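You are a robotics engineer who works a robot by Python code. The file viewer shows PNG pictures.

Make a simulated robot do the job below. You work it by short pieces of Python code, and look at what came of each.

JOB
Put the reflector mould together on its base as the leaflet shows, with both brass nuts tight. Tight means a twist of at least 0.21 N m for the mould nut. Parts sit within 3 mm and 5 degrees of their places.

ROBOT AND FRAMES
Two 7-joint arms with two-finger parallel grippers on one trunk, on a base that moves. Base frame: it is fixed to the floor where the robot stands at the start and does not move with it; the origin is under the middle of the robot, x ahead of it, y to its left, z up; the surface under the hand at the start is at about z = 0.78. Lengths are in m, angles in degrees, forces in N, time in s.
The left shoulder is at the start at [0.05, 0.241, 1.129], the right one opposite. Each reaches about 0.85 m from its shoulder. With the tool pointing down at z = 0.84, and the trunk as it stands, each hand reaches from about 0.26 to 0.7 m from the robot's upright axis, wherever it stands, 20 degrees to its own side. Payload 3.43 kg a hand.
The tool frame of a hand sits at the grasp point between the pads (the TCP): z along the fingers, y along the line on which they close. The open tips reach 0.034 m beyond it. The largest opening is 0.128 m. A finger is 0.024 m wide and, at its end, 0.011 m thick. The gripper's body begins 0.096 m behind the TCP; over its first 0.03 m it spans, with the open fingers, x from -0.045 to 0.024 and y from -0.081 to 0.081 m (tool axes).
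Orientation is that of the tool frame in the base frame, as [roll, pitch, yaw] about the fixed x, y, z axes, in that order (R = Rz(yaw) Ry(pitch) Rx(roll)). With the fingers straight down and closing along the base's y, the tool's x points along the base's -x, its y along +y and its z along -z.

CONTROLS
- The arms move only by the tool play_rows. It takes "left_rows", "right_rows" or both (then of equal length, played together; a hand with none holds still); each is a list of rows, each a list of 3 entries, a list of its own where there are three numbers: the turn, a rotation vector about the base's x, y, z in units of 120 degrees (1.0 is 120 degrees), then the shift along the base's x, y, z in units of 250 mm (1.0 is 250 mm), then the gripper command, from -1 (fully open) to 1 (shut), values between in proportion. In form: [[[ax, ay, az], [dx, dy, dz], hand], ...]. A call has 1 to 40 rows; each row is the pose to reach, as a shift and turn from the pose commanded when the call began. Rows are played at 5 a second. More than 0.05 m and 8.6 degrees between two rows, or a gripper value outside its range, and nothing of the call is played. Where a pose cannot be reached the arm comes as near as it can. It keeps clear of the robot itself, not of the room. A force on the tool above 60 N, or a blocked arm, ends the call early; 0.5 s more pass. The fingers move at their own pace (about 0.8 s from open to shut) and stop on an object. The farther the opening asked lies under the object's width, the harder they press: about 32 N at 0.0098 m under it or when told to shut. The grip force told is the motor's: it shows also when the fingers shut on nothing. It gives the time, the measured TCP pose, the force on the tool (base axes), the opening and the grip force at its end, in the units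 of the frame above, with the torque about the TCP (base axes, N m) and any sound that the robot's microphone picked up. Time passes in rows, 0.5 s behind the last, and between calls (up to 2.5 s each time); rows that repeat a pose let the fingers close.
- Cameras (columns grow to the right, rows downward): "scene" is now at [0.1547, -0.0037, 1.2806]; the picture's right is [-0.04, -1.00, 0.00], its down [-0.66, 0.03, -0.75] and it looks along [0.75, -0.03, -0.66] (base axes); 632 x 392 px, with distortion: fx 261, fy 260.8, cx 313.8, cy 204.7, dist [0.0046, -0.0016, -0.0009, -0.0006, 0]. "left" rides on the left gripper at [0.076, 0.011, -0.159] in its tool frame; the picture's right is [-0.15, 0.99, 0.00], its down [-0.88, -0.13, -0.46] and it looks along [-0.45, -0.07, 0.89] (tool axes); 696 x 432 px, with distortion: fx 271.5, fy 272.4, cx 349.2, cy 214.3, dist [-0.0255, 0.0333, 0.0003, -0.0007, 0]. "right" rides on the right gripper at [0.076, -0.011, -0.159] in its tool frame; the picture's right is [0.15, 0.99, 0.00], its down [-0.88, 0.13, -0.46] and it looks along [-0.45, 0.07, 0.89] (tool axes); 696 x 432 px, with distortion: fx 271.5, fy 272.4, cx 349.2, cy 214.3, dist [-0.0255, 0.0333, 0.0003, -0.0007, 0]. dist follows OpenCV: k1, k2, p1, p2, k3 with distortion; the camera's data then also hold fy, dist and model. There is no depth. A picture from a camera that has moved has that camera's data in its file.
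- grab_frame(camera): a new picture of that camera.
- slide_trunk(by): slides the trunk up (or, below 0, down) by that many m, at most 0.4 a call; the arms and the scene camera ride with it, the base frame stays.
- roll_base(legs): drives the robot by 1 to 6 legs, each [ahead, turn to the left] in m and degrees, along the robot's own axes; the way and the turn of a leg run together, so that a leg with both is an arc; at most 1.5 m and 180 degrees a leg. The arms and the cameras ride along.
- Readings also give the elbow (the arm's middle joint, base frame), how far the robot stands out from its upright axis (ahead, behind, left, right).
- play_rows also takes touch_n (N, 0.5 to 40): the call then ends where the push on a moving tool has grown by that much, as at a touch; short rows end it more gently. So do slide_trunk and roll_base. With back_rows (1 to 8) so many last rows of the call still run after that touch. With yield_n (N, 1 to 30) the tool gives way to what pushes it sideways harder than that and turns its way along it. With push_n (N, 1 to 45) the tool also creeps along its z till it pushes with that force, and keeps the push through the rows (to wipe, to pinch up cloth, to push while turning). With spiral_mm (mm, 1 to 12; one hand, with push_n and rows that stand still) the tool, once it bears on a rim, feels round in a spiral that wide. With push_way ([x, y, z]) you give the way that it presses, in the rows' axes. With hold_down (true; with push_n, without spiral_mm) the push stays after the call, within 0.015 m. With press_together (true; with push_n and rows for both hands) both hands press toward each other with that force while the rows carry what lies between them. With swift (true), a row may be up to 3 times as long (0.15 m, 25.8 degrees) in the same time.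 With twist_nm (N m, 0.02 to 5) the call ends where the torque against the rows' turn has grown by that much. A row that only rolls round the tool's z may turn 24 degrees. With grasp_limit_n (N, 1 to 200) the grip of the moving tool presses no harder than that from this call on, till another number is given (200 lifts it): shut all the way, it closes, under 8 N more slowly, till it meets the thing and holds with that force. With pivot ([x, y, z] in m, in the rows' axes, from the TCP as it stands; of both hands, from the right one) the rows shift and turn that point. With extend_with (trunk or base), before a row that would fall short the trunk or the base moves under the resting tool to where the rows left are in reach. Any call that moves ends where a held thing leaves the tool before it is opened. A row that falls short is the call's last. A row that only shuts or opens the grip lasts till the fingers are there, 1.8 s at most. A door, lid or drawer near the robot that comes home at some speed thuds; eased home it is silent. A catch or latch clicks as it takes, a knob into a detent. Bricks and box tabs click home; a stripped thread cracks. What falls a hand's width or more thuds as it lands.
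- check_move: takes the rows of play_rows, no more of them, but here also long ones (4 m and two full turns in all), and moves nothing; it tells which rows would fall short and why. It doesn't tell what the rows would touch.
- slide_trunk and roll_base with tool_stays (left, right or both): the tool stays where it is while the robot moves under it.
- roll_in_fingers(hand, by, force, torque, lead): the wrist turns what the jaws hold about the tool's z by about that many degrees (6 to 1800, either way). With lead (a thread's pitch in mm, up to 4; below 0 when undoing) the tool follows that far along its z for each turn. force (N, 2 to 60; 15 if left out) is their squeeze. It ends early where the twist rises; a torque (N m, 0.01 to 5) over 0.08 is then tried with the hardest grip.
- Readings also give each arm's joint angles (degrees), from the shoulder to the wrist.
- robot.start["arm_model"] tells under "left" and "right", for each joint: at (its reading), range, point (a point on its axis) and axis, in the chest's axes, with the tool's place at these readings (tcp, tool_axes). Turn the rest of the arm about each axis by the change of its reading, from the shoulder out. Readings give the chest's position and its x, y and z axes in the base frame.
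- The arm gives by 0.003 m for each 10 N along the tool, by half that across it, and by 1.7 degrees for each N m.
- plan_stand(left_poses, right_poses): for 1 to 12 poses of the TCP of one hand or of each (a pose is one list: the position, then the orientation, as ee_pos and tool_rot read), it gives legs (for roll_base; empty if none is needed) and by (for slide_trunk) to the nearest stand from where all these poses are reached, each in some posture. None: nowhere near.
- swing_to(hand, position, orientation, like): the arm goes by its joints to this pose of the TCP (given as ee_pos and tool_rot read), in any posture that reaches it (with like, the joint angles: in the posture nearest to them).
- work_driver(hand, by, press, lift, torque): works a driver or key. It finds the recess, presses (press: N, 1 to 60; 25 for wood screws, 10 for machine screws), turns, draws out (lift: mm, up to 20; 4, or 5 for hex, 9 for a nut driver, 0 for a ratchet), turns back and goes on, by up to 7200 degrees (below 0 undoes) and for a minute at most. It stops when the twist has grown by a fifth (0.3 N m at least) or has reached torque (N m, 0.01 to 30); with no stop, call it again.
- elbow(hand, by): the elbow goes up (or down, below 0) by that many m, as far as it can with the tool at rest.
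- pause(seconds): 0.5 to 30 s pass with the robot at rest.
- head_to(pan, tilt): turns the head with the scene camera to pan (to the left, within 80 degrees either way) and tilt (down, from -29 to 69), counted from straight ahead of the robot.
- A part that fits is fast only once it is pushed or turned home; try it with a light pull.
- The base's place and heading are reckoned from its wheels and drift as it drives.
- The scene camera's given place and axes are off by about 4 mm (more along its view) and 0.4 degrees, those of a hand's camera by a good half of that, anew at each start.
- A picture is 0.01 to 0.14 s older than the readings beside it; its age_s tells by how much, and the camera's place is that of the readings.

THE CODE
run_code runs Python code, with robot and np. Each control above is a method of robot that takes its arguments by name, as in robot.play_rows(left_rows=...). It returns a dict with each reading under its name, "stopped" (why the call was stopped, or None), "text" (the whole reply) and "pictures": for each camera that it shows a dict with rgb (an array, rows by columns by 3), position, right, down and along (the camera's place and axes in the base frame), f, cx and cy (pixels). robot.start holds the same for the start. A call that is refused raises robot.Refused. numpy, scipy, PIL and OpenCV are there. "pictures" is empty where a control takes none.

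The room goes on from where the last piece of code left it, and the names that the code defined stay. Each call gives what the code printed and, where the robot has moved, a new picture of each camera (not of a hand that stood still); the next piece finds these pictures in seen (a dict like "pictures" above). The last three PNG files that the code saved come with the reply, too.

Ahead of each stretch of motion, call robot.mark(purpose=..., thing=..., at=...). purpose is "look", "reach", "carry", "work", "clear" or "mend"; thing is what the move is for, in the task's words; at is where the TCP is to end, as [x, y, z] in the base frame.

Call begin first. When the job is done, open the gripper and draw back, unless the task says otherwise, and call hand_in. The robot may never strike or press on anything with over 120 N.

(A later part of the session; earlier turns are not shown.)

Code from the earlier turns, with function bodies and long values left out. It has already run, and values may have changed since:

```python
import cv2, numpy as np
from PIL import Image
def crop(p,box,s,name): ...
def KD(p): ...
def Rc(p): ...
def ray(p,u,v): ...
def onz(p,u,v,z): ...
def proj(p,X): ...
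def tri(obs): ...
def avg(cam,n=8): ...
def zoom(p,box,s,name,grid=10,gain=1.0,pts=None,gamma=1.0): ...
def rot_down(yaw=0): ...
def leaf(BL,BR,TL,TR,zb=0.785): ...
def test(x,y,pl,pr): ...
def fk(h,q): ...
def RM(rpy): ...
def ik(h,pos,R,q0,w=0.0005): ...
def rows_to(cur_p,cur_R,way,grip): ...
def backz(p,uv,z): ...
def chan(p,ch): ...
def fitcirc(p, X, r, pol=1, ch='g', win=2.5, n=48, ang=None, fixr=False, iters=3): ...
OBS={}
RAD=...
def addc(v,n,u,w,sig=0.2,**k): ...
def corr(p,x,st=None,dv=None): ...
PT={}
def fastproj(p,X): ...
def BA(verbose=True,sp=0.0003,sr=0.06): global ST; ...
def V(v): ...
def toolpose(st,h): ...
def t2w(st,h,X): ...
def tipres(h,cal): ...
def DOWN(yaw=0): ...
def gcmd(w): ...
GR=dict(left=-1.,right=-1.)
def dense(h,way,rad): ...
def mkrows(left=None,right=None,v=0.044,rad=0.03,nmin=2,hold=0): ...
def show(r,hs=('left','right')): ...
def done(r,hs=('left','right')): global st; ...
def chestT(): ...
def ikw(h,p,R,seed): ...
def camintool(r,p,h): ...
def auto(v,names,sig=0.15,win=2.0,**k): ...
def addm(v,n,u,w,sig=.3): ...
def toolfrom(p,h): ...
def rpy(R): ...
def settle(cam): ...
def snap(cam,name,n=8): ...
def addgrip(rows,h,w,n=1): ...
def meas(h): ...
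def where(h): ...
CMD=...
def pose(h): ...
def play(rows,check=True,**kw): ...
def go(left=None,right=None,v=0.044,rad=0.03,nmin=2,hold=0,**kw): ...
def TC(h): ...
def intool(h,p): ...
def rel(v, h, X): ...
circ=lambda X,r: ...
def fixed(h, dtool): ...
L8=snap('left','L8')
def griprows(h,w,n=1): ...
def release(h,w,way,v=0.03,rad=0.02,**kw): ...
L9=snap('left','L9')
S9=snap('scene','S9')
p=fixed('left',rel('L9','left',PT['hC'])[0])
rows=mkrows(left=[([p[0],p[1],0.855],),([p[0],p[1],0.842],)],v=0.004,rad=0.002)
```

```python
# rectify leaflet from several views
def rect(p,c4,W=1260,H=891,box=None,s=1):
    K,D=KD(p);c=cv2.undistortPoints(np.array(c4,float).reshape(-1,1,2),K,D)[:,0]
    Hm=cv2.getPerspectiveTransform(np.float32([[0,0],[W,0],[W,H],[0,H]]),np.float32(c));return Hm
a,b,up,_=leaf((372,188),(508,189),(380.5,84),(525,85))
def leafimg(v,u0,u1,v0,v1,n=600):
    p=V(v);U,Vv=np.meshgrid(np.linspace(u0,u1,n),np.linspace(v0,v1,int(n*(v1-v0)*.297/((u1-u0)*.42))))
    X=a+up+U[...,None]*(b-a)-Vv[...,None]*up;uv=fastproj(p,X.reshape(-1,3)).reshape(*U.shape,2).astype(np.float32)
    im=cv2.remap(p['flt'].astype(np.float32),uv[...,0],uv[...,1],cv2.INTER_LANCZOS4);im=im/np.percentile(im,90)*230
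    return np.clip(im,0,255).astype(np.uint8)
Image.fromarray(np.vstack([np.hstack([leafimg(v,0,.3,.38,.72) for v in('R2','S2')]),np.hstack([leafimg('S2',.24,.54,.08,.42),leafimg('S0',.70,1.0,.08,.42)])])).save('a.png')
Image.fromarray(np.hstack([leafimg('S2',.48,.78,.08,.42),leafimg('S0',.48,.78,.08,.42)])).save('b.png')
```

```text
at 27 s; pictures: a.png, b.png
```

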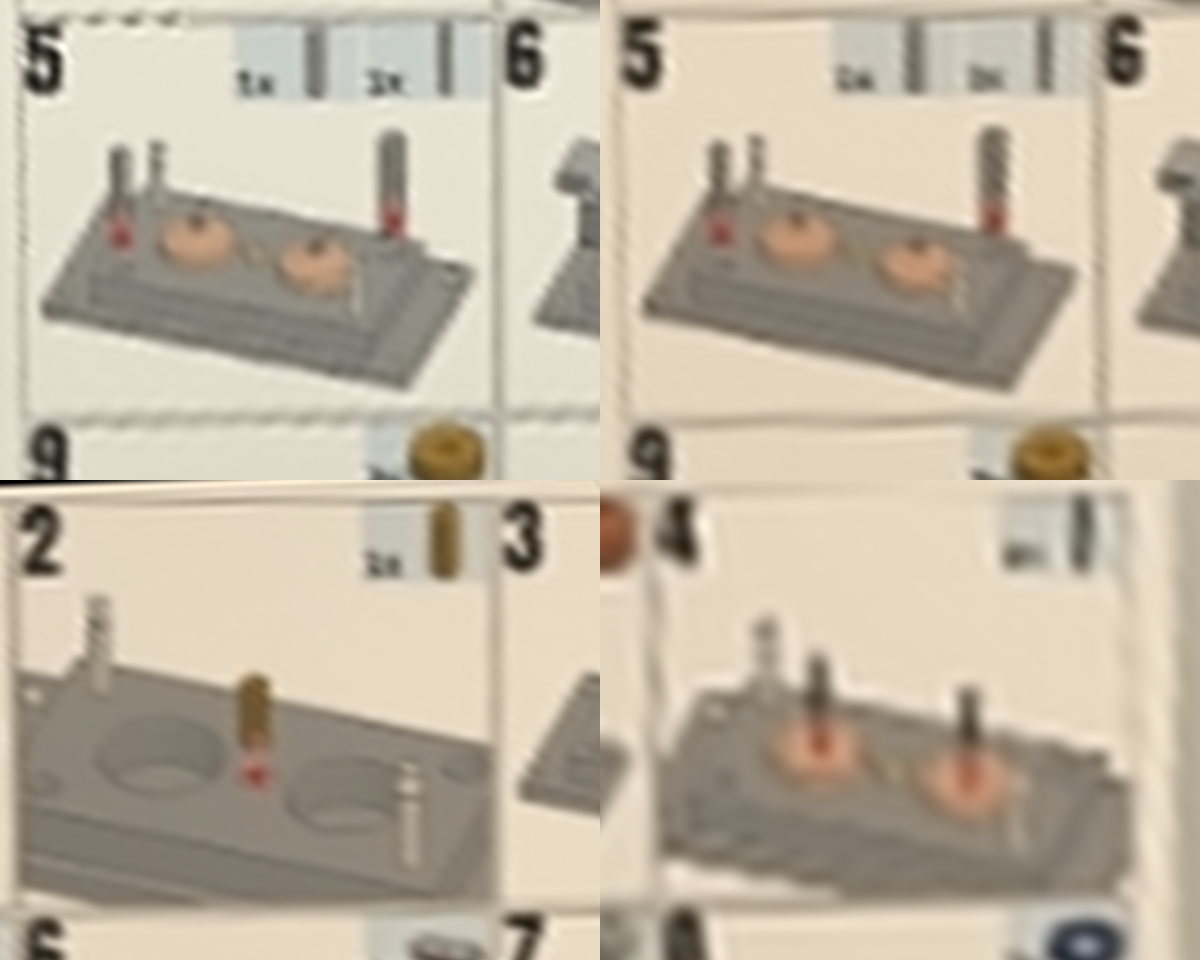

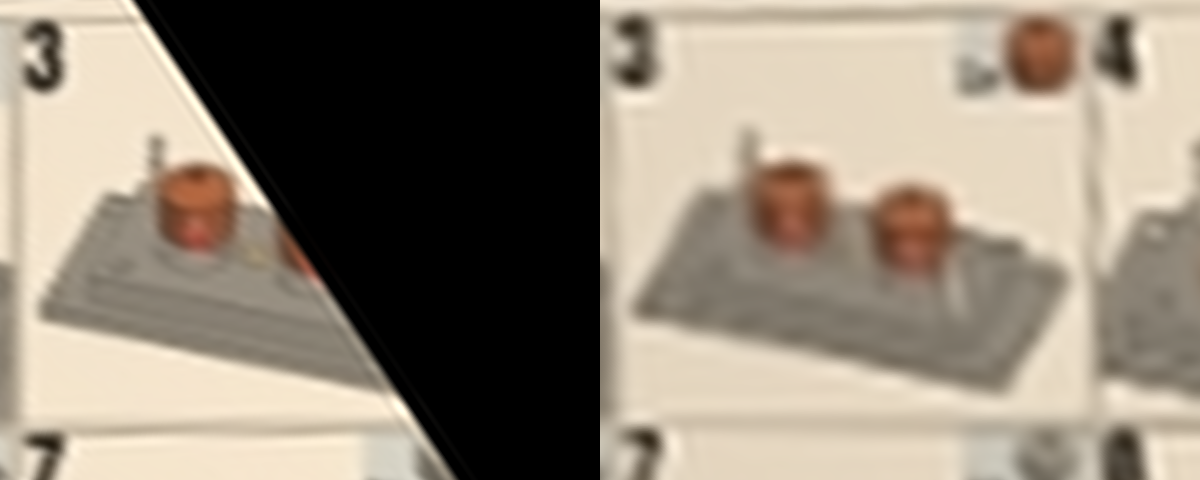

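```python
addm('R3','core1',352.6,170.9,.2);BA(False);c1=PT['core1'];print(c1)
ims=[]
for v,box in (('R3',(320,130,385,195)),('S4',(470,205,520,255)),('R2',(110,0,170,50))):
    p=V(v);pts=np.r_[proj(p,circ([c1[0],c1[1],0.7795],.021)),proj(p,circ([c1[0],c1[1],0.8015],.0215))]
    z=zoom(p,box,int(650/(box[2]-box[0])),None,pts=pts,gamma=.8);ims.append(z)
Image.fromarray(np.hstack([i[:650] for i in ims[:2]])).save('a.png');Image.fromarray(ims[2]).save('b.png')
# pocket depth
ims=[]
for v in('L9',):
    p=V(v);c=PT['pL'];pts=np.r_[proj(p,circ(c,.0227)),proj(p,circ(c-[0,0,.016],.0215))]
    zoom(p,(355,135,430,205),12,'c.png',pts=pts,gamma=.5)
```

```text
[ 0.5777 -0.2498  0.8131]
at 27 s; pictures: a.png, b.png, c.png
```

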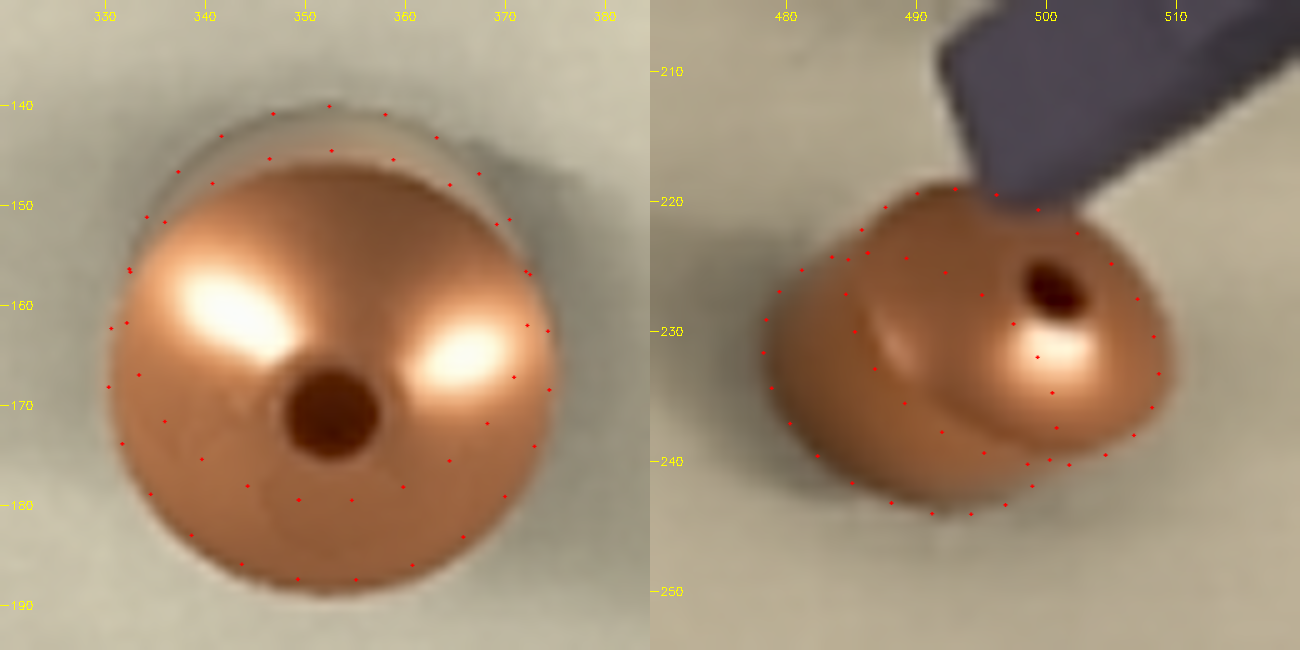

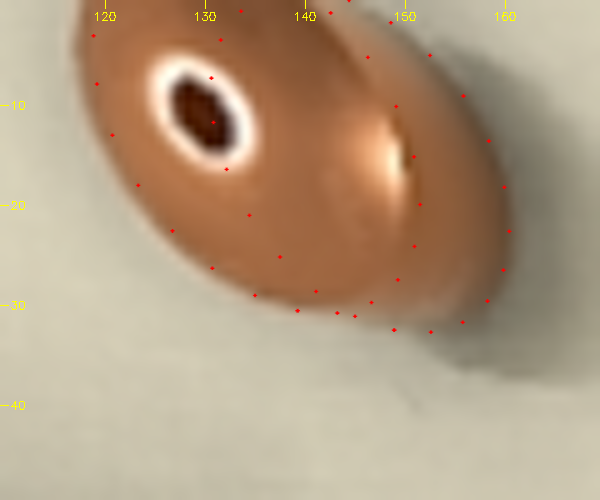

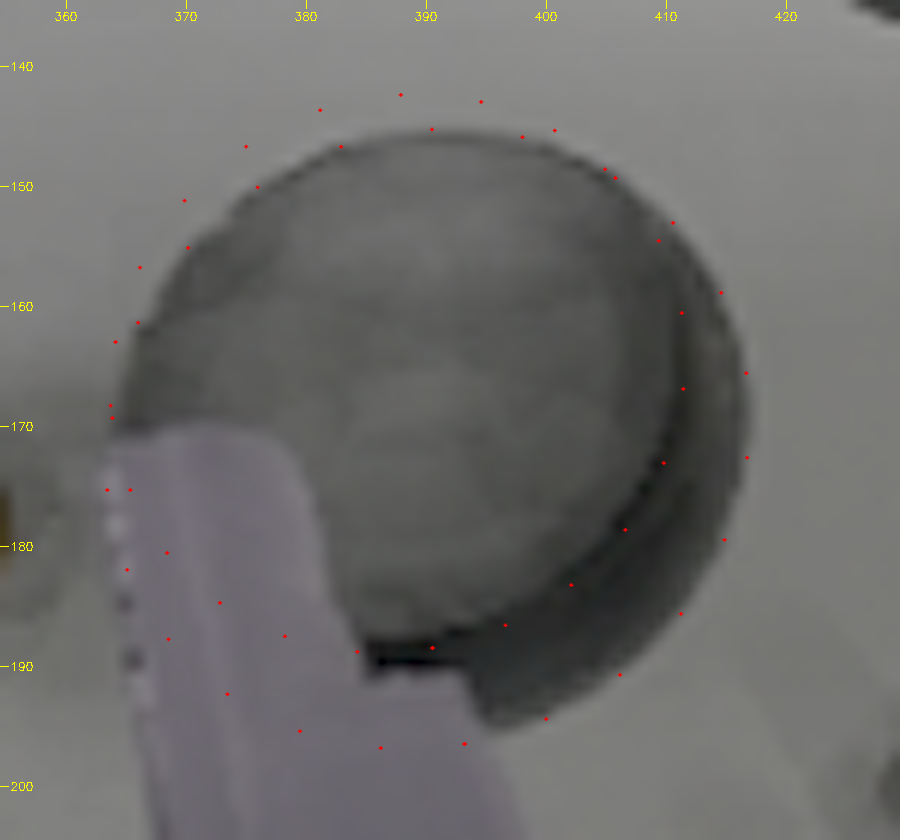

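```python
p=CMD['left'][0]
robot.mark(purpose='clear',thing='brass pin',at=[0.69,0.45,0.95])
r=go(left=[([p[0],p[1],0.935],None,0.0),([0.69,0.45,0.95],DOWN(-2.5),0.03)],rad=0.04)
L11=snap('left','L11');R11=snap('right','R11');S11=snap('scene','S11')
where('left');where('right')
auto('L11',['hFL','hBR','nutL','bush']);auto('R11',['nutR','uFL','uFR'],win=2.5);auto('S11',['hFL','hBR','nutR','uFL','uFR','uC','uBR','uBL','bush','core1'])
f=fitcirc(V('R11'),[c1[0],c1[1],0.805],.021,pol=0,ch=[1,0,-1]);print(f['X'],f['r'],f['rms'])
f2=fitcirc(V('R11'),c1,.004,pol=1,ch='g');print(f2['X'],f2['r'],f2['rms'],f2['uv'])
print(rel('R11','right',f['X']),rel('R11','right',f2['X']))
```

```text
stopped: None | t 29.9
left [0.6893, 0.4499, 0.9471] [-180.0, -0.2, 177.7] F [-0.6, 0.4, 0.8] T [-0.01, -0.02, -0.01] w 0.0298 g 0.0 q [90.0, 65.0, -80.0, 101.0, -88.0, 100.0, -147.0]
  >> left joints allow a turn about the tool's z of: [20.0, -310.0]
left at [0.6894 0.4498 0.9495] rot [-0.3  -0.04 -2.36] | cmd [0.69 0.45 0.95] [ 0.  -0.  -2.5]
right at [ 0.5771 -0.2503  0.9006] rot [ 0.    0.1  -0.01] | cmd [ 0.5772 -0.2503  0.9005] [-0.    0.1  -0.01]
L11 hFL [-0.6 -0.2] 12.2 0.04  | L11 hBR [-1.1  0.3] 16.2 0.07  | L11 nutL [-0.2 -0. ] 8.5 0.1  | L11 bush [-0.5  0.7] 5.1 0.08  | 
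R11 nutR [ 0.5 -0. ] 8.8 0.11  | R11 uFL [0.5 0.1] 15.7 0.4 BAD | R11 uFR [0.3 0.1] 10.6 0.19  | 
S11 hFL [-0.  0.] 11.6 0.12  | S11 hBR [ 0.  -0.1] 15.2 0.11  | S11 nutR [ 0. -0.] 7.8 0.07  | S11 uFL [-0.1  0.1] 15.4 0.09  | S11 uFR [-0.  0.] 9.9 0.1  | S11 uC [-0.2  0. ] 17.1 0.14  | S11 uBR [-0.1  0.1] 11.1 0.12  | S11 uBL [-0.1  0.1] 10.1 0.09  | S11 bush [-0.  -0.1] 4.9 0.07  | S11 core1 [0.1 0.2] 9.0 0.12  | 
[ 0.5778 -0.2492  0.805 ] 0.021456987079114392 0.21223790228889514
[ 0.5781 -0.2492  0.8131] 0.004441750253596339 0.07494044650905624 [352.5554 170.7779]
[[-0.0009  0.0011  0.0956]] [[-0.0011  0.0011  0.0875]]
at 30 s; pictures: scene, left
```

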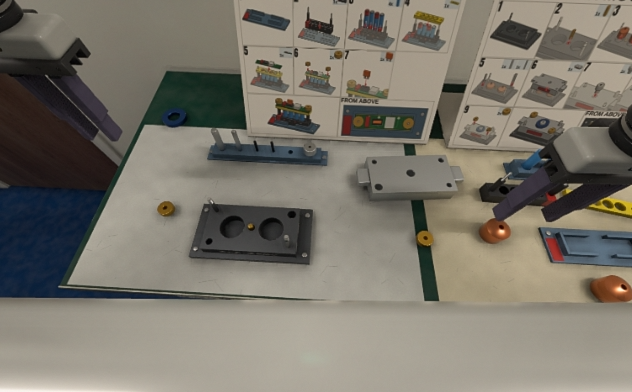

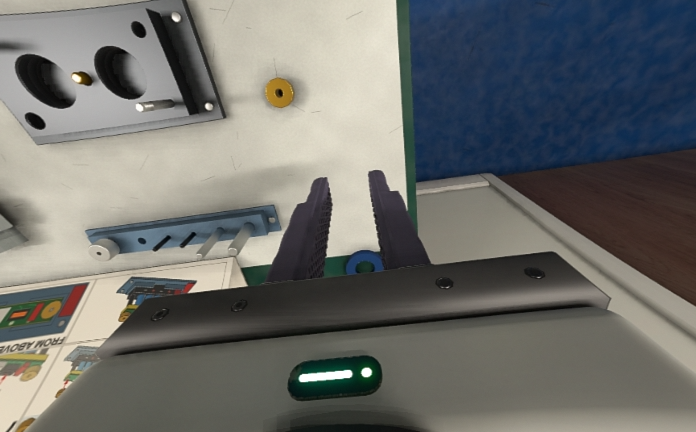

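```python
p=fixed('right',[-0.001,0.0011])+[0,0,-0.071]
robot.mark(purpose='reach',thing='copper core',at=list(p))
r=play(addgrip(mkrows(right=[(p,None,0.058)],v=0.025,hold=1),'right',0))
assert 0.037<r['right_width']<0.046
R12=snap('right','R12');where('right');auto('R12',['nutR'])
f2=fitcirc(intool('right',R12),[0,0,0.0165],.0043,pol=1,ch='g');print('core hole in tool',f2['X'],f2['r'],f2['rms'])
zoom(R12,(290,140,420,250),8,'a.png')
pl=PT['pL']
way=[([p[0],p[1],0.925],DOWN(0)),([pl[0],pl[1]-0.04,0.925],DOWN(60)),([pl[0],pl[1],0.915],None),([pl[0],pl[1],0.867],None)]
rows=mkrows(right=way,rad=0.04);print(len(rows['right_rows']),robot.check_move(**rows)['text'])
```

```text
stopped: None | t 32.5
right [0.578, -0.2502, 0.8296] [-179.9, -0.4, -180.0] F [0.6, 0.4, -0.8] T [0.02, -0.01, -0.01] w 0.0415 g 32.3 q [93.0, 81.0, -107.0, 127.0, 82.0, -79.0, 47.0]
  >> right joints allow a turn about the tool's z of: [120.0, -220.0]
right at [ 0.5789 -0.25    0.8303] rot [-0.09  0.3  -0.01] | cmd [ 0.5782 -0.2492  0.8295] [-0.    0.1  -0.01]
R12 nutR [-0.1  0.9] 8.7 0.16  | 
core hole in tool [0.0001 0.0001 0.0165] 0.0043961788696217415 0.17693767609287298
17 every row is in reach
at 33 s; pictures: scene, right, a.png
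```

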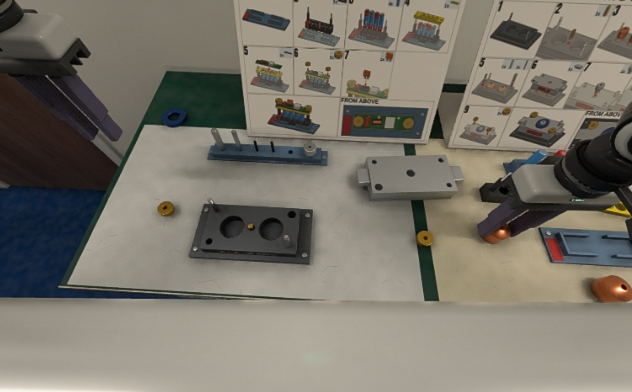

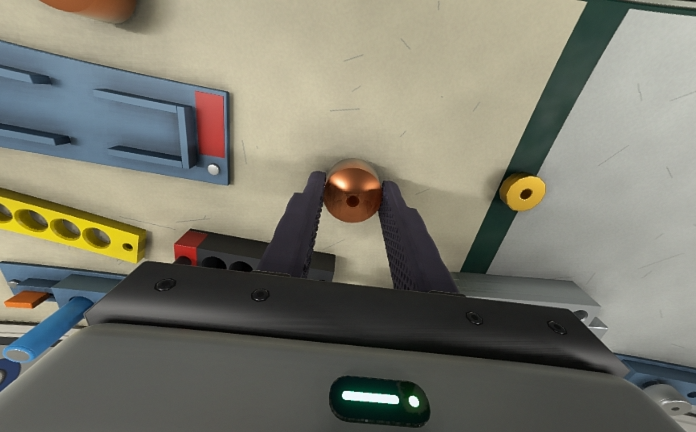

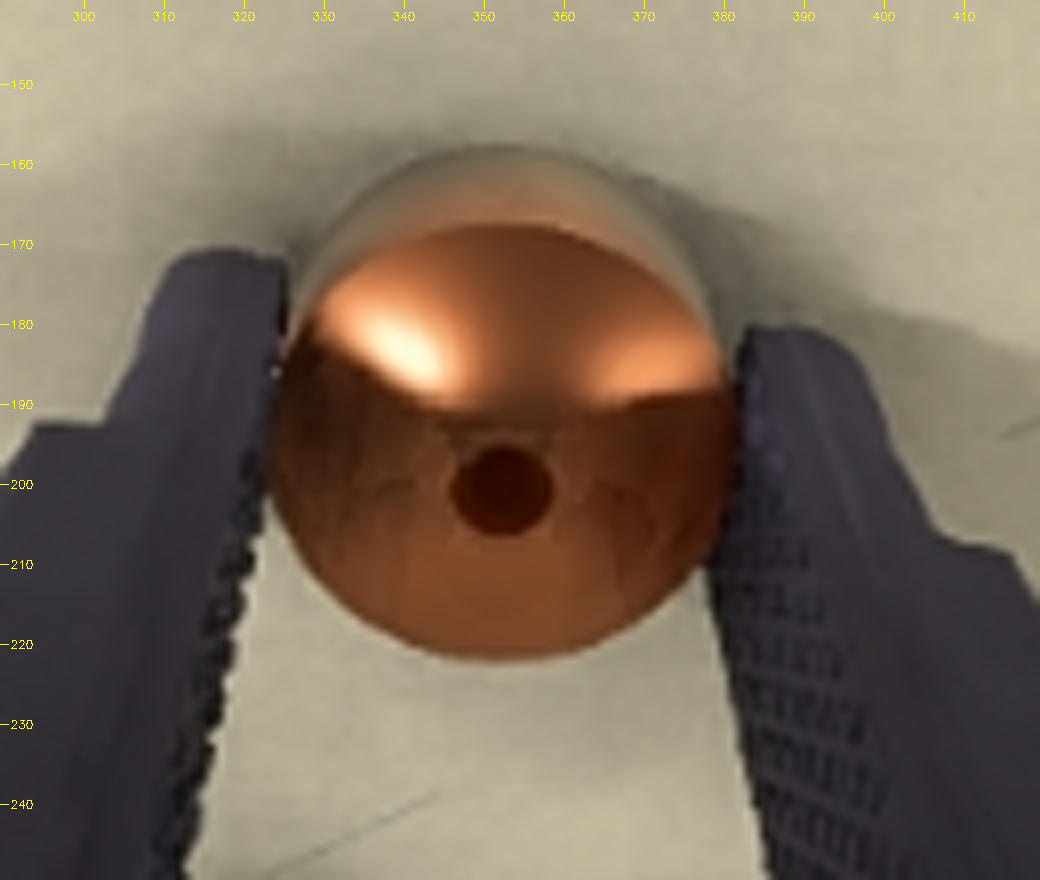

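```python
robot.mark(purpose='carry',thing='copper core',at=[pl[0],pl[1],0.867])
r=play(rows)
R13=snap('right','R13');where('right')
f2=fitcirc(intool('right',R13),[0,0,0.0165],.0043,pol=1,ch='g');print('core hole in tool',f2['X'],f2['r'],f2['rms'])
zoom(R13,(230,50,490,270),5,'a.png',gamma=.6,pts=proj(V('R13'),[PT[n] for n in('hFL','hBR','hC','pL','pR','nutL')]))
```

```text
stopped: None | t 36.3
right [0.5726, 0.2435, 0.869] [-179.8, 0.1, -119.9] F [0.3, 1.0, -4.7] T [-0.02, -0.01, -0.01] w 0.0415 g 32.5 q [94.0, -14.0, -98.0, 84.0, 95.0, -82.0, 38.0]
  >> right joints allow a turn about the tool's z of: [130.0, -210.0]
right at [0.5718 0.2446 0.8696] rot [-0.29 -0.09 60.15] | cmd [0.5721 0.2432 0.867 ] [-0.  0. 60.]
core hole in tool [0.0002 0.0001 0.0165] 0.004391517242841003 0.09109557306585321
at 36 s; pictures: scene, right, a.png
```

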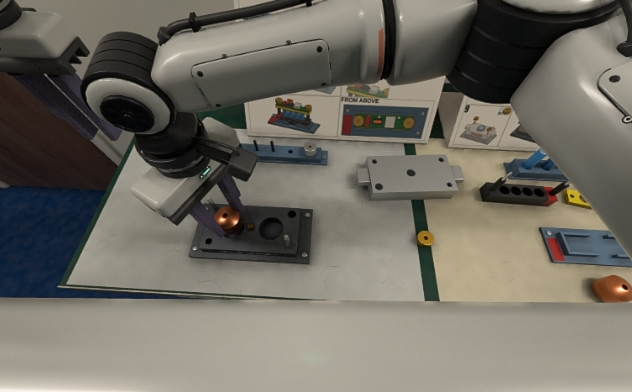

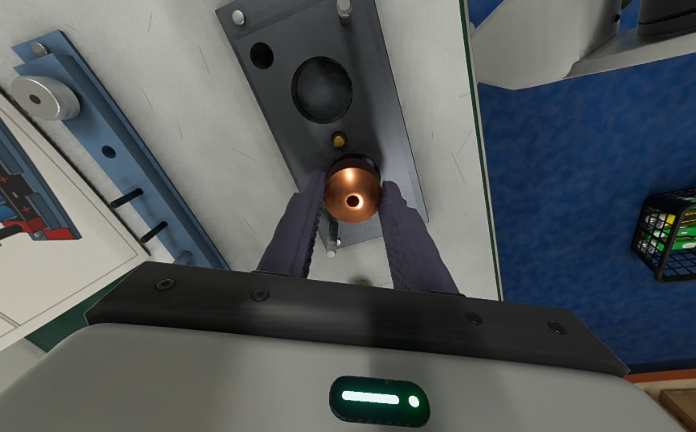

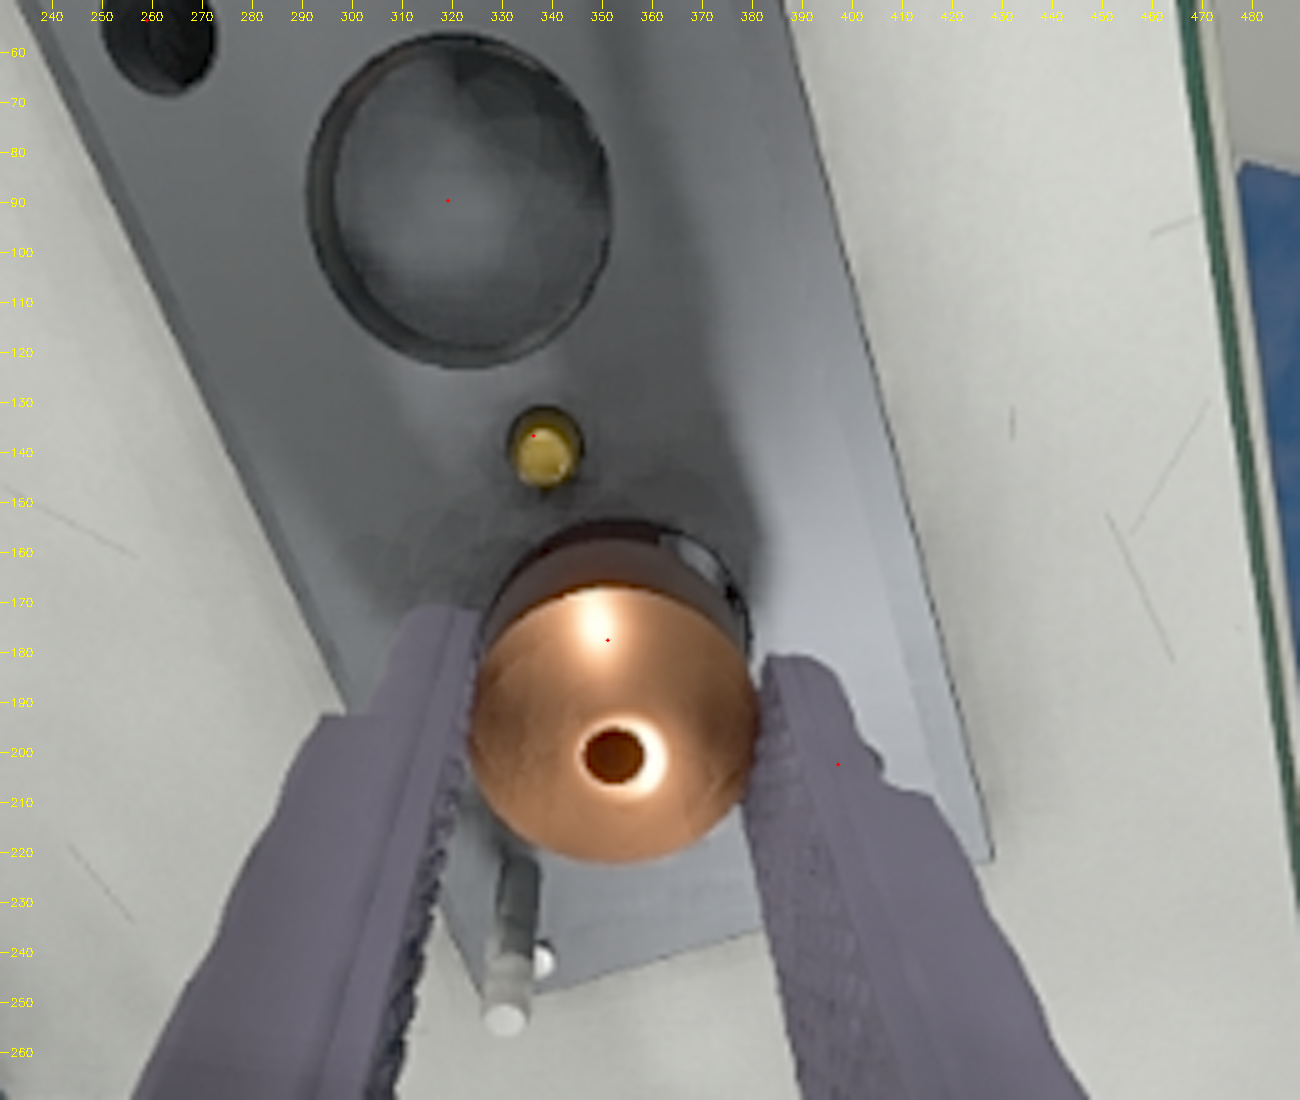

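```python
def auto2(v,n,uv,sig=.15,**k):
    p=V(v);f=fitcirc(p,onz(p,*uv,PT[n][2]),RAD[n],**k);print(v,n,np.round(f['uv']-uv,1),round(f['r']*2000,1),round(f['rms'],2));OBS[(v,n)]=(*f['uv'],sig);return f
auto2('R13','hBR',(261.7,55.5));auto2('R13','pR',(321.4,90.5),pol=1);auto2('R13','bush',(35.5,99.5))
auto2('R13','hC',(338.6,138.6),sig=.3,ang=(150,360),fixr=True)
auto2('R13','pL',(353.5,179),sig=.3,ang=(170,310),fixr=True,pol=1)
addm('R13','sBL',330.6,253.3);addm('L4','sBL',420.2,70.3);addm('R2','sBL',473.5,94.4);addm('L2','sBL',259.5,108.8)
import functools
BA0=BA
def BA(verbose=False): BA0(verbose,sp=0.0007,sr=0.1)
BA(True)
print('pL in tool',rel('R13','right',PT['pL']))
```

```text
R13 hBR [-0.3  0.2] 16.4 0.11
R13 pR [0.1 1. ] 45.5 0.1
R13 bush [-0.8 -0.5] 5.8 0.05
R13 hC [-0.1 -0.3] 12.2 0.2
R13 pL [-0.1  0.4] 45.4 0.19
scene [ 0.07 -2.63  3.08] [-0.03  0.15 -0.64] sd [0.88 1.03 1.31] [0.11 0.09 0.08]
left [-0.98  1.13 -3.04] [ 0.08  0.2  -0.08] sd [0.36 0.51 1.24] [0.09 0.06 0.07]
right [-1.67 -0.96  2.04] [ 0.01 -0.14  0.1 ] sd [0.42 0.61 1.27] [0.12 0.08 0.08]
drift [0.001  0.0007 0.0002]
S0 rms 0.05 dv [-0.51 -0.08  0.23] [-0.01  0.05 -0.03] []
L0 rms 0.03 dv [-0.21  0.16  0.45] [ 0.   -0.05  0.02] []
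R0 rms 0.06 dv [ 0.77 -0.05 -0.16] [ 0.05 -0.11 -0.02] []
S2 rms 0.1 dv [ 0.27 -0.01 -0.02] [-0.01  0.03  0.02] []
L2 rms 0.09 dv [ 0.53 -0.14 -0.21] [ 0.11 -0.07 -0.01] []
R2 rms 0.12 dv [-0.25  1.09  0.56] [ 0.06  0.05 -0.01] []
R3 rms 0.11 dv [-0.11 -0.09  0.04] [-0.01 -0.04 -0.03] []
L4 rms 0.15 dv [ 0.51 -0.03  0.23] [-0.04 -0.01 -0.01] [('sBL', array([ 0.6, -0.1]))]
S4 rms 0.07 dv [ 0.02 -0.04  0.05] [ 0.   -0.    0.01] []
L5 rms 0.12 dv [-0.12  0.64  0.28] [ 0.05  0.01 -0.05] []
L6 rms 0.03 dv [0.33 0.3  0.14] [ 0.04 -0.   -0.01] []
L7 rms 0.02 dv [-0.79 -0.55  0.25] [-0.07  0.05 -0.02] []
S7 rms 0.06 dv [-0.1   0.07 -0.  ] [-0.   -0.02 -0.  ] []
L8 rms 0.02 dv [-0.94 -0.42  0.9 ] [ 0.    0.01 -0.  ] []
L9 rms 0.04 dv [-0.07  0.26 -0.11] [-0.05  0.02  0.1 ] []
L10 rms 0.03 dv [ 0.23 -0.07 -0.72] [-0.04  0.02  0.06] []
L11 rms 0.04 dv [-0.03 -0.14 -0.55] [ 0.06  0.01 -0.04] []
R11 rms 0.01 dv [ 0.22 -0.01 -0.11] [-0.01 -0.02 -0.01] []
S11 rms 0.06 dv [ 0.   -0.01 -0.06] [-0.01 -0.01  0.01] []
R12 rms 0.01 dv [-0.31  0.09 -0.03] [0.   0.02 0.02] []
R13 rms 0.11 dv [ 0.43 -0.81 -0.69] [-0.06  0.01 -0.04] []
hFL [0.5416 0.2798 0.8089] [0.6  0.38 1.21]
hC [0.5697 0.2075 0.8089] [0.57 0.34 1.21]
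uFL [ 0.6609 -0.0344  0.8121] [0.59 0.38 1.21]
uBL [ 0.7228 -0.0312  0.8121] [0.6  0.4  1.21]
uC [ 0.6956 -0.1035  0.8121] [0.62 0.43 1.21]
uFR [ 0.6684 -0.1761  0.812 ] [0.65 0.45 1.21]
uBR [ 0.7301 -0.1727  0.8121] [0.68 0.51 1.21]
hBR [0.5978 0.1353 0.8089] [0.56 0.33 1.21]
nutL [0.615  0.3865 0.7939] [0.67 0.45 1.2 ]
nutR [ 0.5614 -0.1163  0.7939] [0.6 0.4 1.2]
core1 [ 0.5772 -0.2499  0.8144] [0.69 0.52 1.27]
bush [0.7555 0.105  0.8175] [0.61 0.38 1.22]
pL [0.5711 0.2434 0.8089] [0.6  0.38 1.21]
pR [0.5682 0.1716 0.8089] [0.57 0.34 1.21]
brass [0.7569 0.1478 0.8106] [0.74 0.44 1.53]
blkR [0.7574 0.1857 0.8284] [0.92 0.46 1.94]
blkL [0.7594 0.2215 0.8276] [0.94 0.57 1.96]
sm [0.7611 0.26   0.8535] [0.78 0.48 1.45]
big [0.7631 0.2998 0.8528] [0.96 0.59 1.57]
ring [0.8678 0.4391 0.7874] [1.49 0.88 2.07]
sBL [0.6034 0.2771 0.8543] [0.61 0.46 1.35]
pL in tool [[0.0006 0.0011 0.06  ]]
at 36 s; pictures: none, as the robot has not moved
```

```python
p=fixed('right',[0.0004,0.001])
robot.mark(purpose='carry',thing='copper core',at=list(p+[0,0,-0.024]))
r=go(right=[(p+[0,0,-0.006],),(p+[0,0,-0.024],)],v=0.005,rad=0.002,touch_n=8)
R14=snap('right','R14');where('right')
f2=fitcirc(intool('right',R14),[0,0,0.0165],.0043,pol=1,ch='g');print('core hole in tool',f2['X'],f2['r'],f2['rms'])
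zoom(R14,(270,100,440,250),7,'a.png',gamma=.6)
```

```text
stopped: None | t 38.2
right [0.5715, 0.2431, 0.8443] [-180.0, 0.0, -120.0] F [-0.3, -0.3, 2.5] T [-0.12, -0.15, 0.05] w 0.0415 g 31.6 q [92.0, -14.0, -100.0, 84.0, 93.0, -79.0, 38.0]
  >> right joints allow a turn about the tool's z of: [130.0, -210.0]
right at [0.5706 0.244  0.8443] rot [-0.01  0.12 59.99] | cmd [0.5711 0.2434 0.843 ] [-0.  0. 60.]
core hole in tool [0.0003 0.     0.0165] 0.00443176658360143 0.0899185458662649
at 38 s; pictures: scene, right, a.png
```

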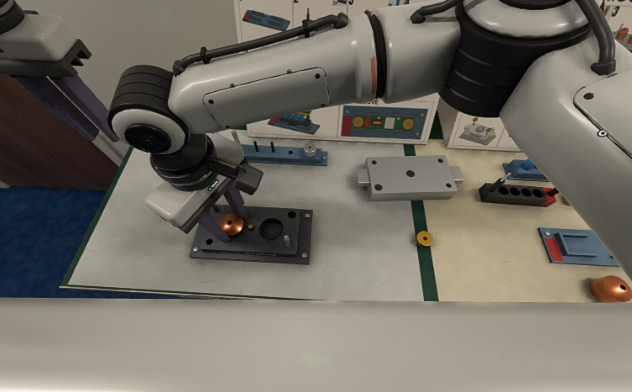

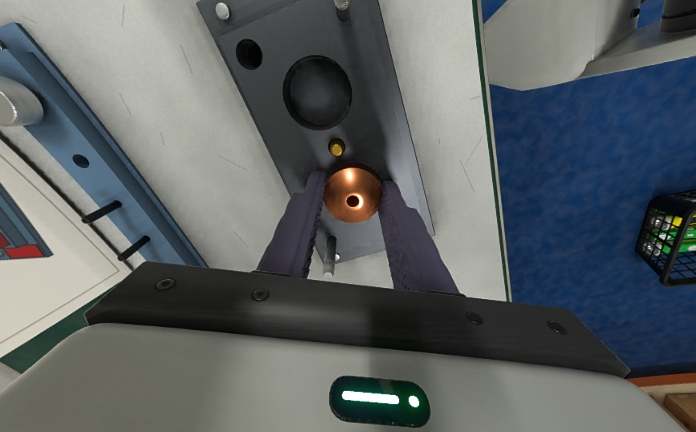

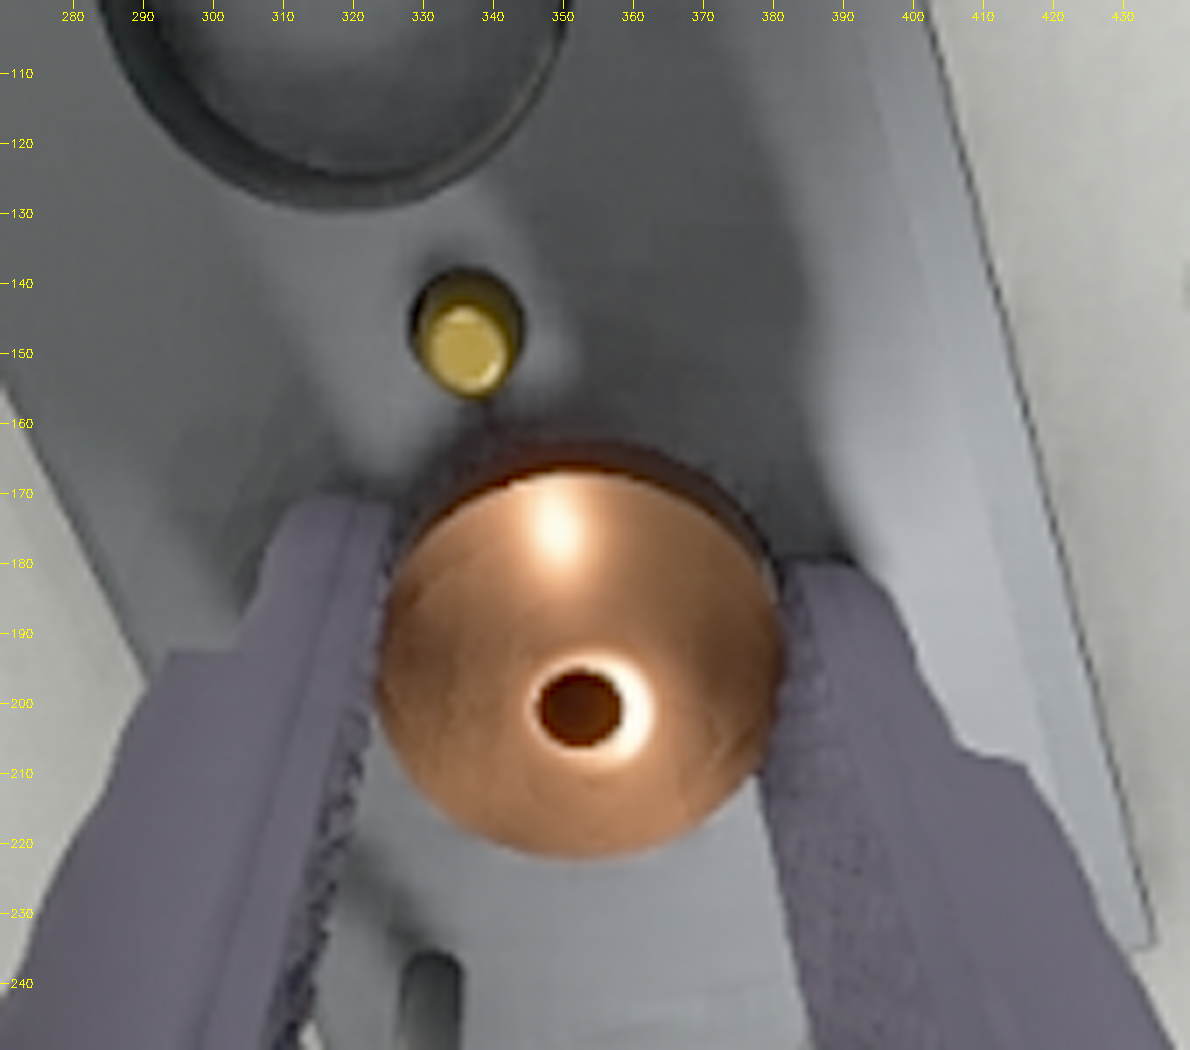

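```python
ff=[fitcirc(V(v),onz(V(v),*uv,0.8144),.0043) for v,uv in(('S11',(623,287)),('S0',(500,266.5)),('R0',(104,107)))]
for f in ff: print(f['X'],f['r'],f['rms'])
c2=ff[0]['X'].copy()
p=CMD['right'][0]
way=[([p[0],p[1],0.925],None),([c2[0]+0.05,c2[1]+0.1,0.925],DOWN(0),0.07),([c2[0],c2[1],0.915],DOWN(0)),([c2[0],c2[1],0.88],None)]
assert np.linalg.norm(c2[:2]-[0.477,-0.431])<0.012
robot.mark(purpose='reach',thing='second copper core',at=[c2[0],c2[1],0.88])
r=release('right',0.052,way,v=0.044,rad=0.04)
R15=snap('right','R15');S15=snap('scene','S15');L15=snap('left','L15');where('right')
f2=fitcirc(V('R15'),c2,.0043,win=4);print(f2['X'],f2['r'],f2['rms'],rel('R15','right',f2['X']))
zoom(L15,(0,10,220,150),6,'a.png',gamma=.7)
```

```text
[ 0.4734 -0.4174  0.8144] 0.004307722512911545 0.06158301551777207
[ 0.4727 -0.418   0.8144] 0.004429381667639206 0.15699267330881603
[ 0.4734 -0.4168  0.8144] 0.004271821841862382 0.06457689371852775
Traceback (most recent call last):
  File "code34", line 7, in <module>
    assert np.linalg.norm(c2[:2]-[0.477,-0.431])<0.012
           ^^^^^^^^^^^^^^^^^^^^^^^^^^^^^^^^^^^^^^^^^^^
AssertionError
at 38 s; pictures: none, as the robot has not moved
```

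```python
robot.mark(purpose='reach',thing='second copper core',at=[c2[0],c2[1],0.88])
r=release('right',0.052,way,v=0.044,rad=0.04)
R15=snap('right','R15');S15=snap('scene','S15');L15=snap('left','L15');where('right')
f2=fitcirc(V('R15'),c2,.0043,win=4);print(f2['X'],f2['r'],f2['rms'],rel('R15','right',f2['X']))
zoom(L15,(0,10,220,150),6,'a.png',gamma=.7)
```

```text
stopped: None | t 43.7
right [0.4717, -0.417, 0.879] [-179.9, 0.0, 180.0] F [0.4, 0.5, 0.0] T [0.02, 0.0, 0.01] w 0.0698 g 0.0 q [103.0, 119.0, -102.0, 124.0, 85.0, -93.0, 6.0]
  >> right joints allow a turn about the tool's z of: [160.0, -180.0]
right at [ 0.4722 -0.4179  0.8788] rot [-0.01  0.18  0.03] | cmd [ 0.4734 -0.4174  0.88  ] [ 0.  0. -0.]
[ 0.4732 -0.4177  0.8144] 0.004445748142496835 0.07825367950782532 [[-0.0013  0.0001  0.0644]]
at 44 s; pictures: scene, right, a.png
```

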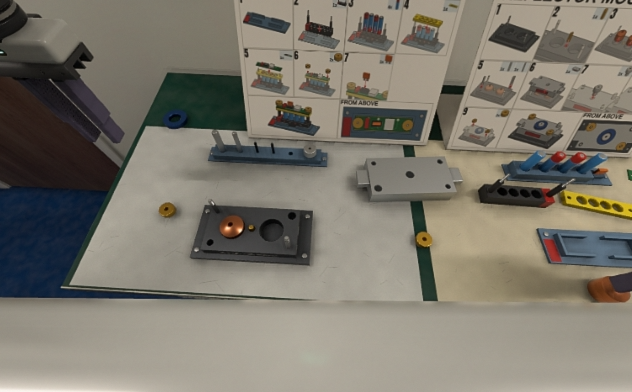

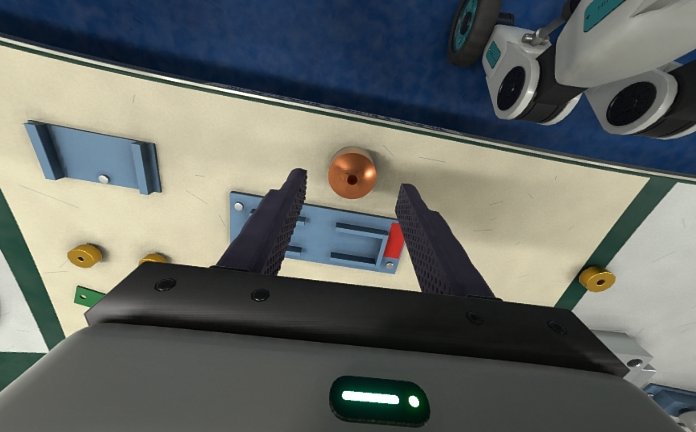

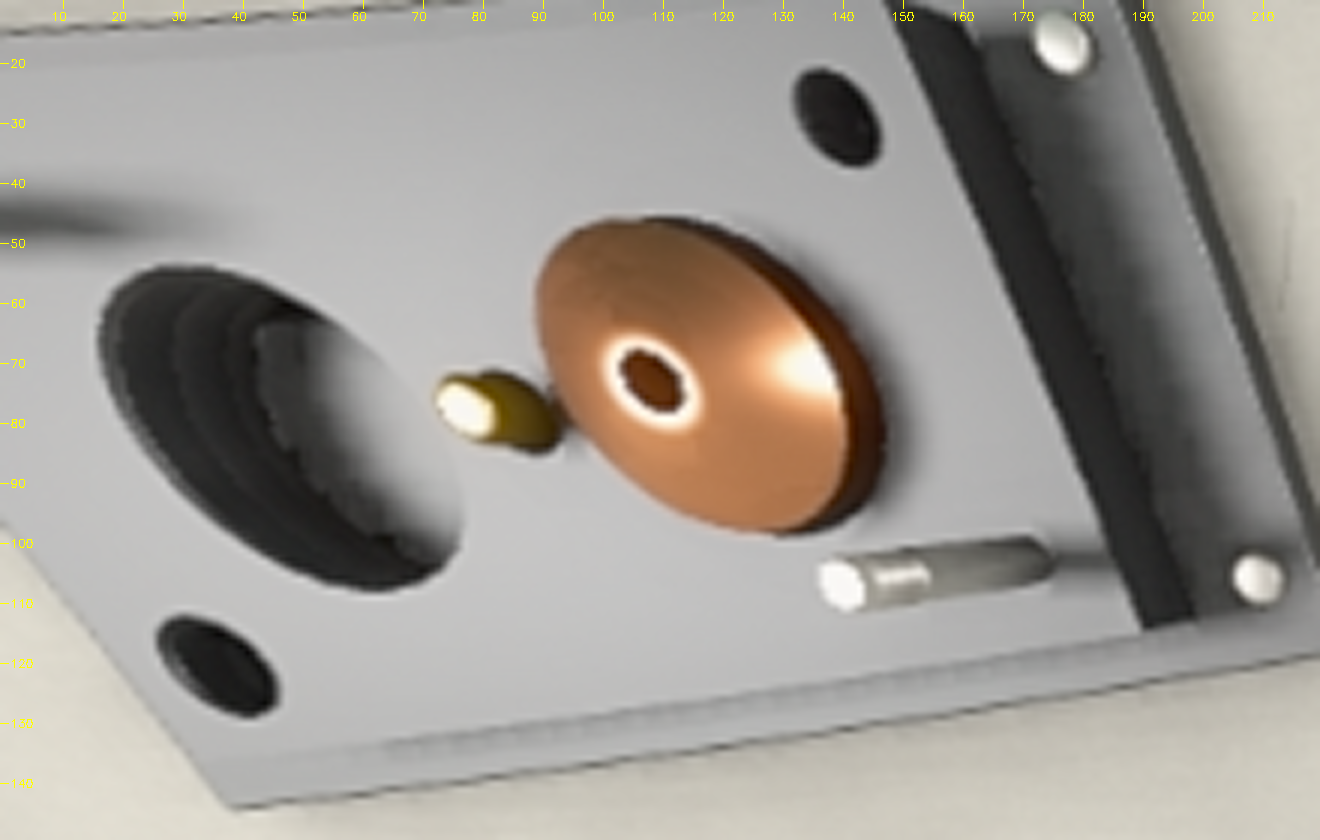

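```python
auto('L15',['hFL','hBR','nutL','bush']);auto('S15',['hFL','hBR','nutL','nutR','uFL','uFR','uC','uBR','uBL','bush'])
PT['cL']=PT['pL']+[0,0,0.016];RAD['cL']=.0043
auto2('L15','cL',(108.2,73));auto2('S15','cL',(230,226.5))
addm('L15','sBL',139.7,106.5);addm('L15','brassTop',77.2,77.6);addm('S15','brassTop',250.6,226.8);addm('R13','brassTop',338.4,140.6)
BA();print('core top above base',PT['cL']-PT['pL'],'brass',PT['brassTop']-PT['hC'])
p=fixed('right',[-0.0013,0.0001])+[0,0,-0.0479]
robot.mark(purpose='reach',thing='second copper core',at=list(p))
r=play(addgrip(mkrows(right=[(p,None,0.058)],v=0.025,hold=1),'right',0))
assert 0.037<r['right_width']<0.046
R16=snap('right','R16');where('right')
f2=fitcirc(intool('right',R16),[0,0,0.0165],.0043,pol=1,ch='g');print('core hole in tool',f2['X'],f2['r'],f2['rms'])
pr=PT['pR']
way=[([p[0],p[1],0.93],DOWN(0)),([pr[0]+.01,pr[1]-0.15,0.93],DOWN(50)),([pr[0],pr[1],0.925],DOWN(60)),([pr[0],pr[1],0.867],None)]
rows=mkrows(right=way,rad=0.025)
robot.mark(purpose='carry',thing='second copper core',at=[pr[0],pr[1],0.867])
r=play(rows)
R17=snap('right','R17');where('right')
f2=fitcirc(intool('right',R17),[0,0,0.0165],.0043,pol=1,ch='g');print('core hole in tool',f2['X'],f2['r'],f2['rms'])
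zoom(R17,(230,70,490,290),5,'a.png',gamma=.6,pts=proj(V('R17'),[PT[n] for n in('hFL','hBR','cL','sBL','pR','nutL')]))
```

```text
L15 hFL [-0.7  0. ] 12.2 0.06  | L15 hBR [-1.1  0.4] 16.2 0.06  | L15 nutL [-0.3  0.2] 8.4 0.11  | L15 bush [-0.5  0.8] 5.0 0.06  | 
S15 hFL [0.1 0.1] 11.8 0.12  | S15 hBR [-0.   0.1] 15.4 0.1  | S15 nutL [0.  0.1] 7.9 0.13  | S15 nutR [-0.1  0. ] 8.1 0.07  | S15 uFL [-0.  0.] 15.5 0.08  | S15 uFR [0.  0.2] 10.4 0.11  | S15 uC [-0.   0.1] 17.0 0.11  | S15 uBR [-0.1 -0. ] 10.9 0.12  | S15 uBL [-0.2  0. ] 9.7 0.08  | S15 bush [-0.  0.] 4.7 0.0  | 
L15 cL [0.1 0.1] 8.6 0.07
S15 cL [-0.2 -2.5] 8.8 0.17
core top above base [-0.      0.0001  0.016 ] brass [-0.0003  0.      0.0083]
stopped: None | t 46.1
right [0.4733, -0.4179, 0.8347] [-180.0, 0.1, -179.9] F [0.3, 0.0, 0.2] T [0.02, 0.02, 0.0] w 0.0412 g 31.6 q [102.0, 118.0, -110.0, 123.0, 80.0, -85.0, 7.0]
  >> right joints allow a turn about the tool's z of: [170.0, -180.0]
right at [ 0.4754 -0.4184  0.8339] rot [0.01 0.1  0.05] | cmd [ 0.4747 -0.4173  0.8321] [ 0.  0. -0.]
core hole in tool [ 0.0022 -0.0002  0.0165] 0.004409982234559444 0.1235287191445672
stopped: None | t 50.5
right [0.5671, 0.1695, 0.8672] [179.9, 0.1, -120.1] F [-1.0, 1.3, -3.7] T [0.02, -0.01, -0.02] w 0.0412 g 31.9 q [94.0, -0.0, -99.0, 101.0, 92.0, -80.0, 41.0]
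  >> right joints allow a turn about the tool's z of: [130.0, -210.0]
right at [0.566  0.1708 0.8686] rot [ 0.04  0.05 59.95] | cmd [0.5682 0.1716 0.867 ] [-0.  0. 60.]
core hole in tool [ 0.0022 -0.0002  0.0165] 0.004388136205632335 0.1027824812594306
at 51 s; pictures: scene, right, a.png
```

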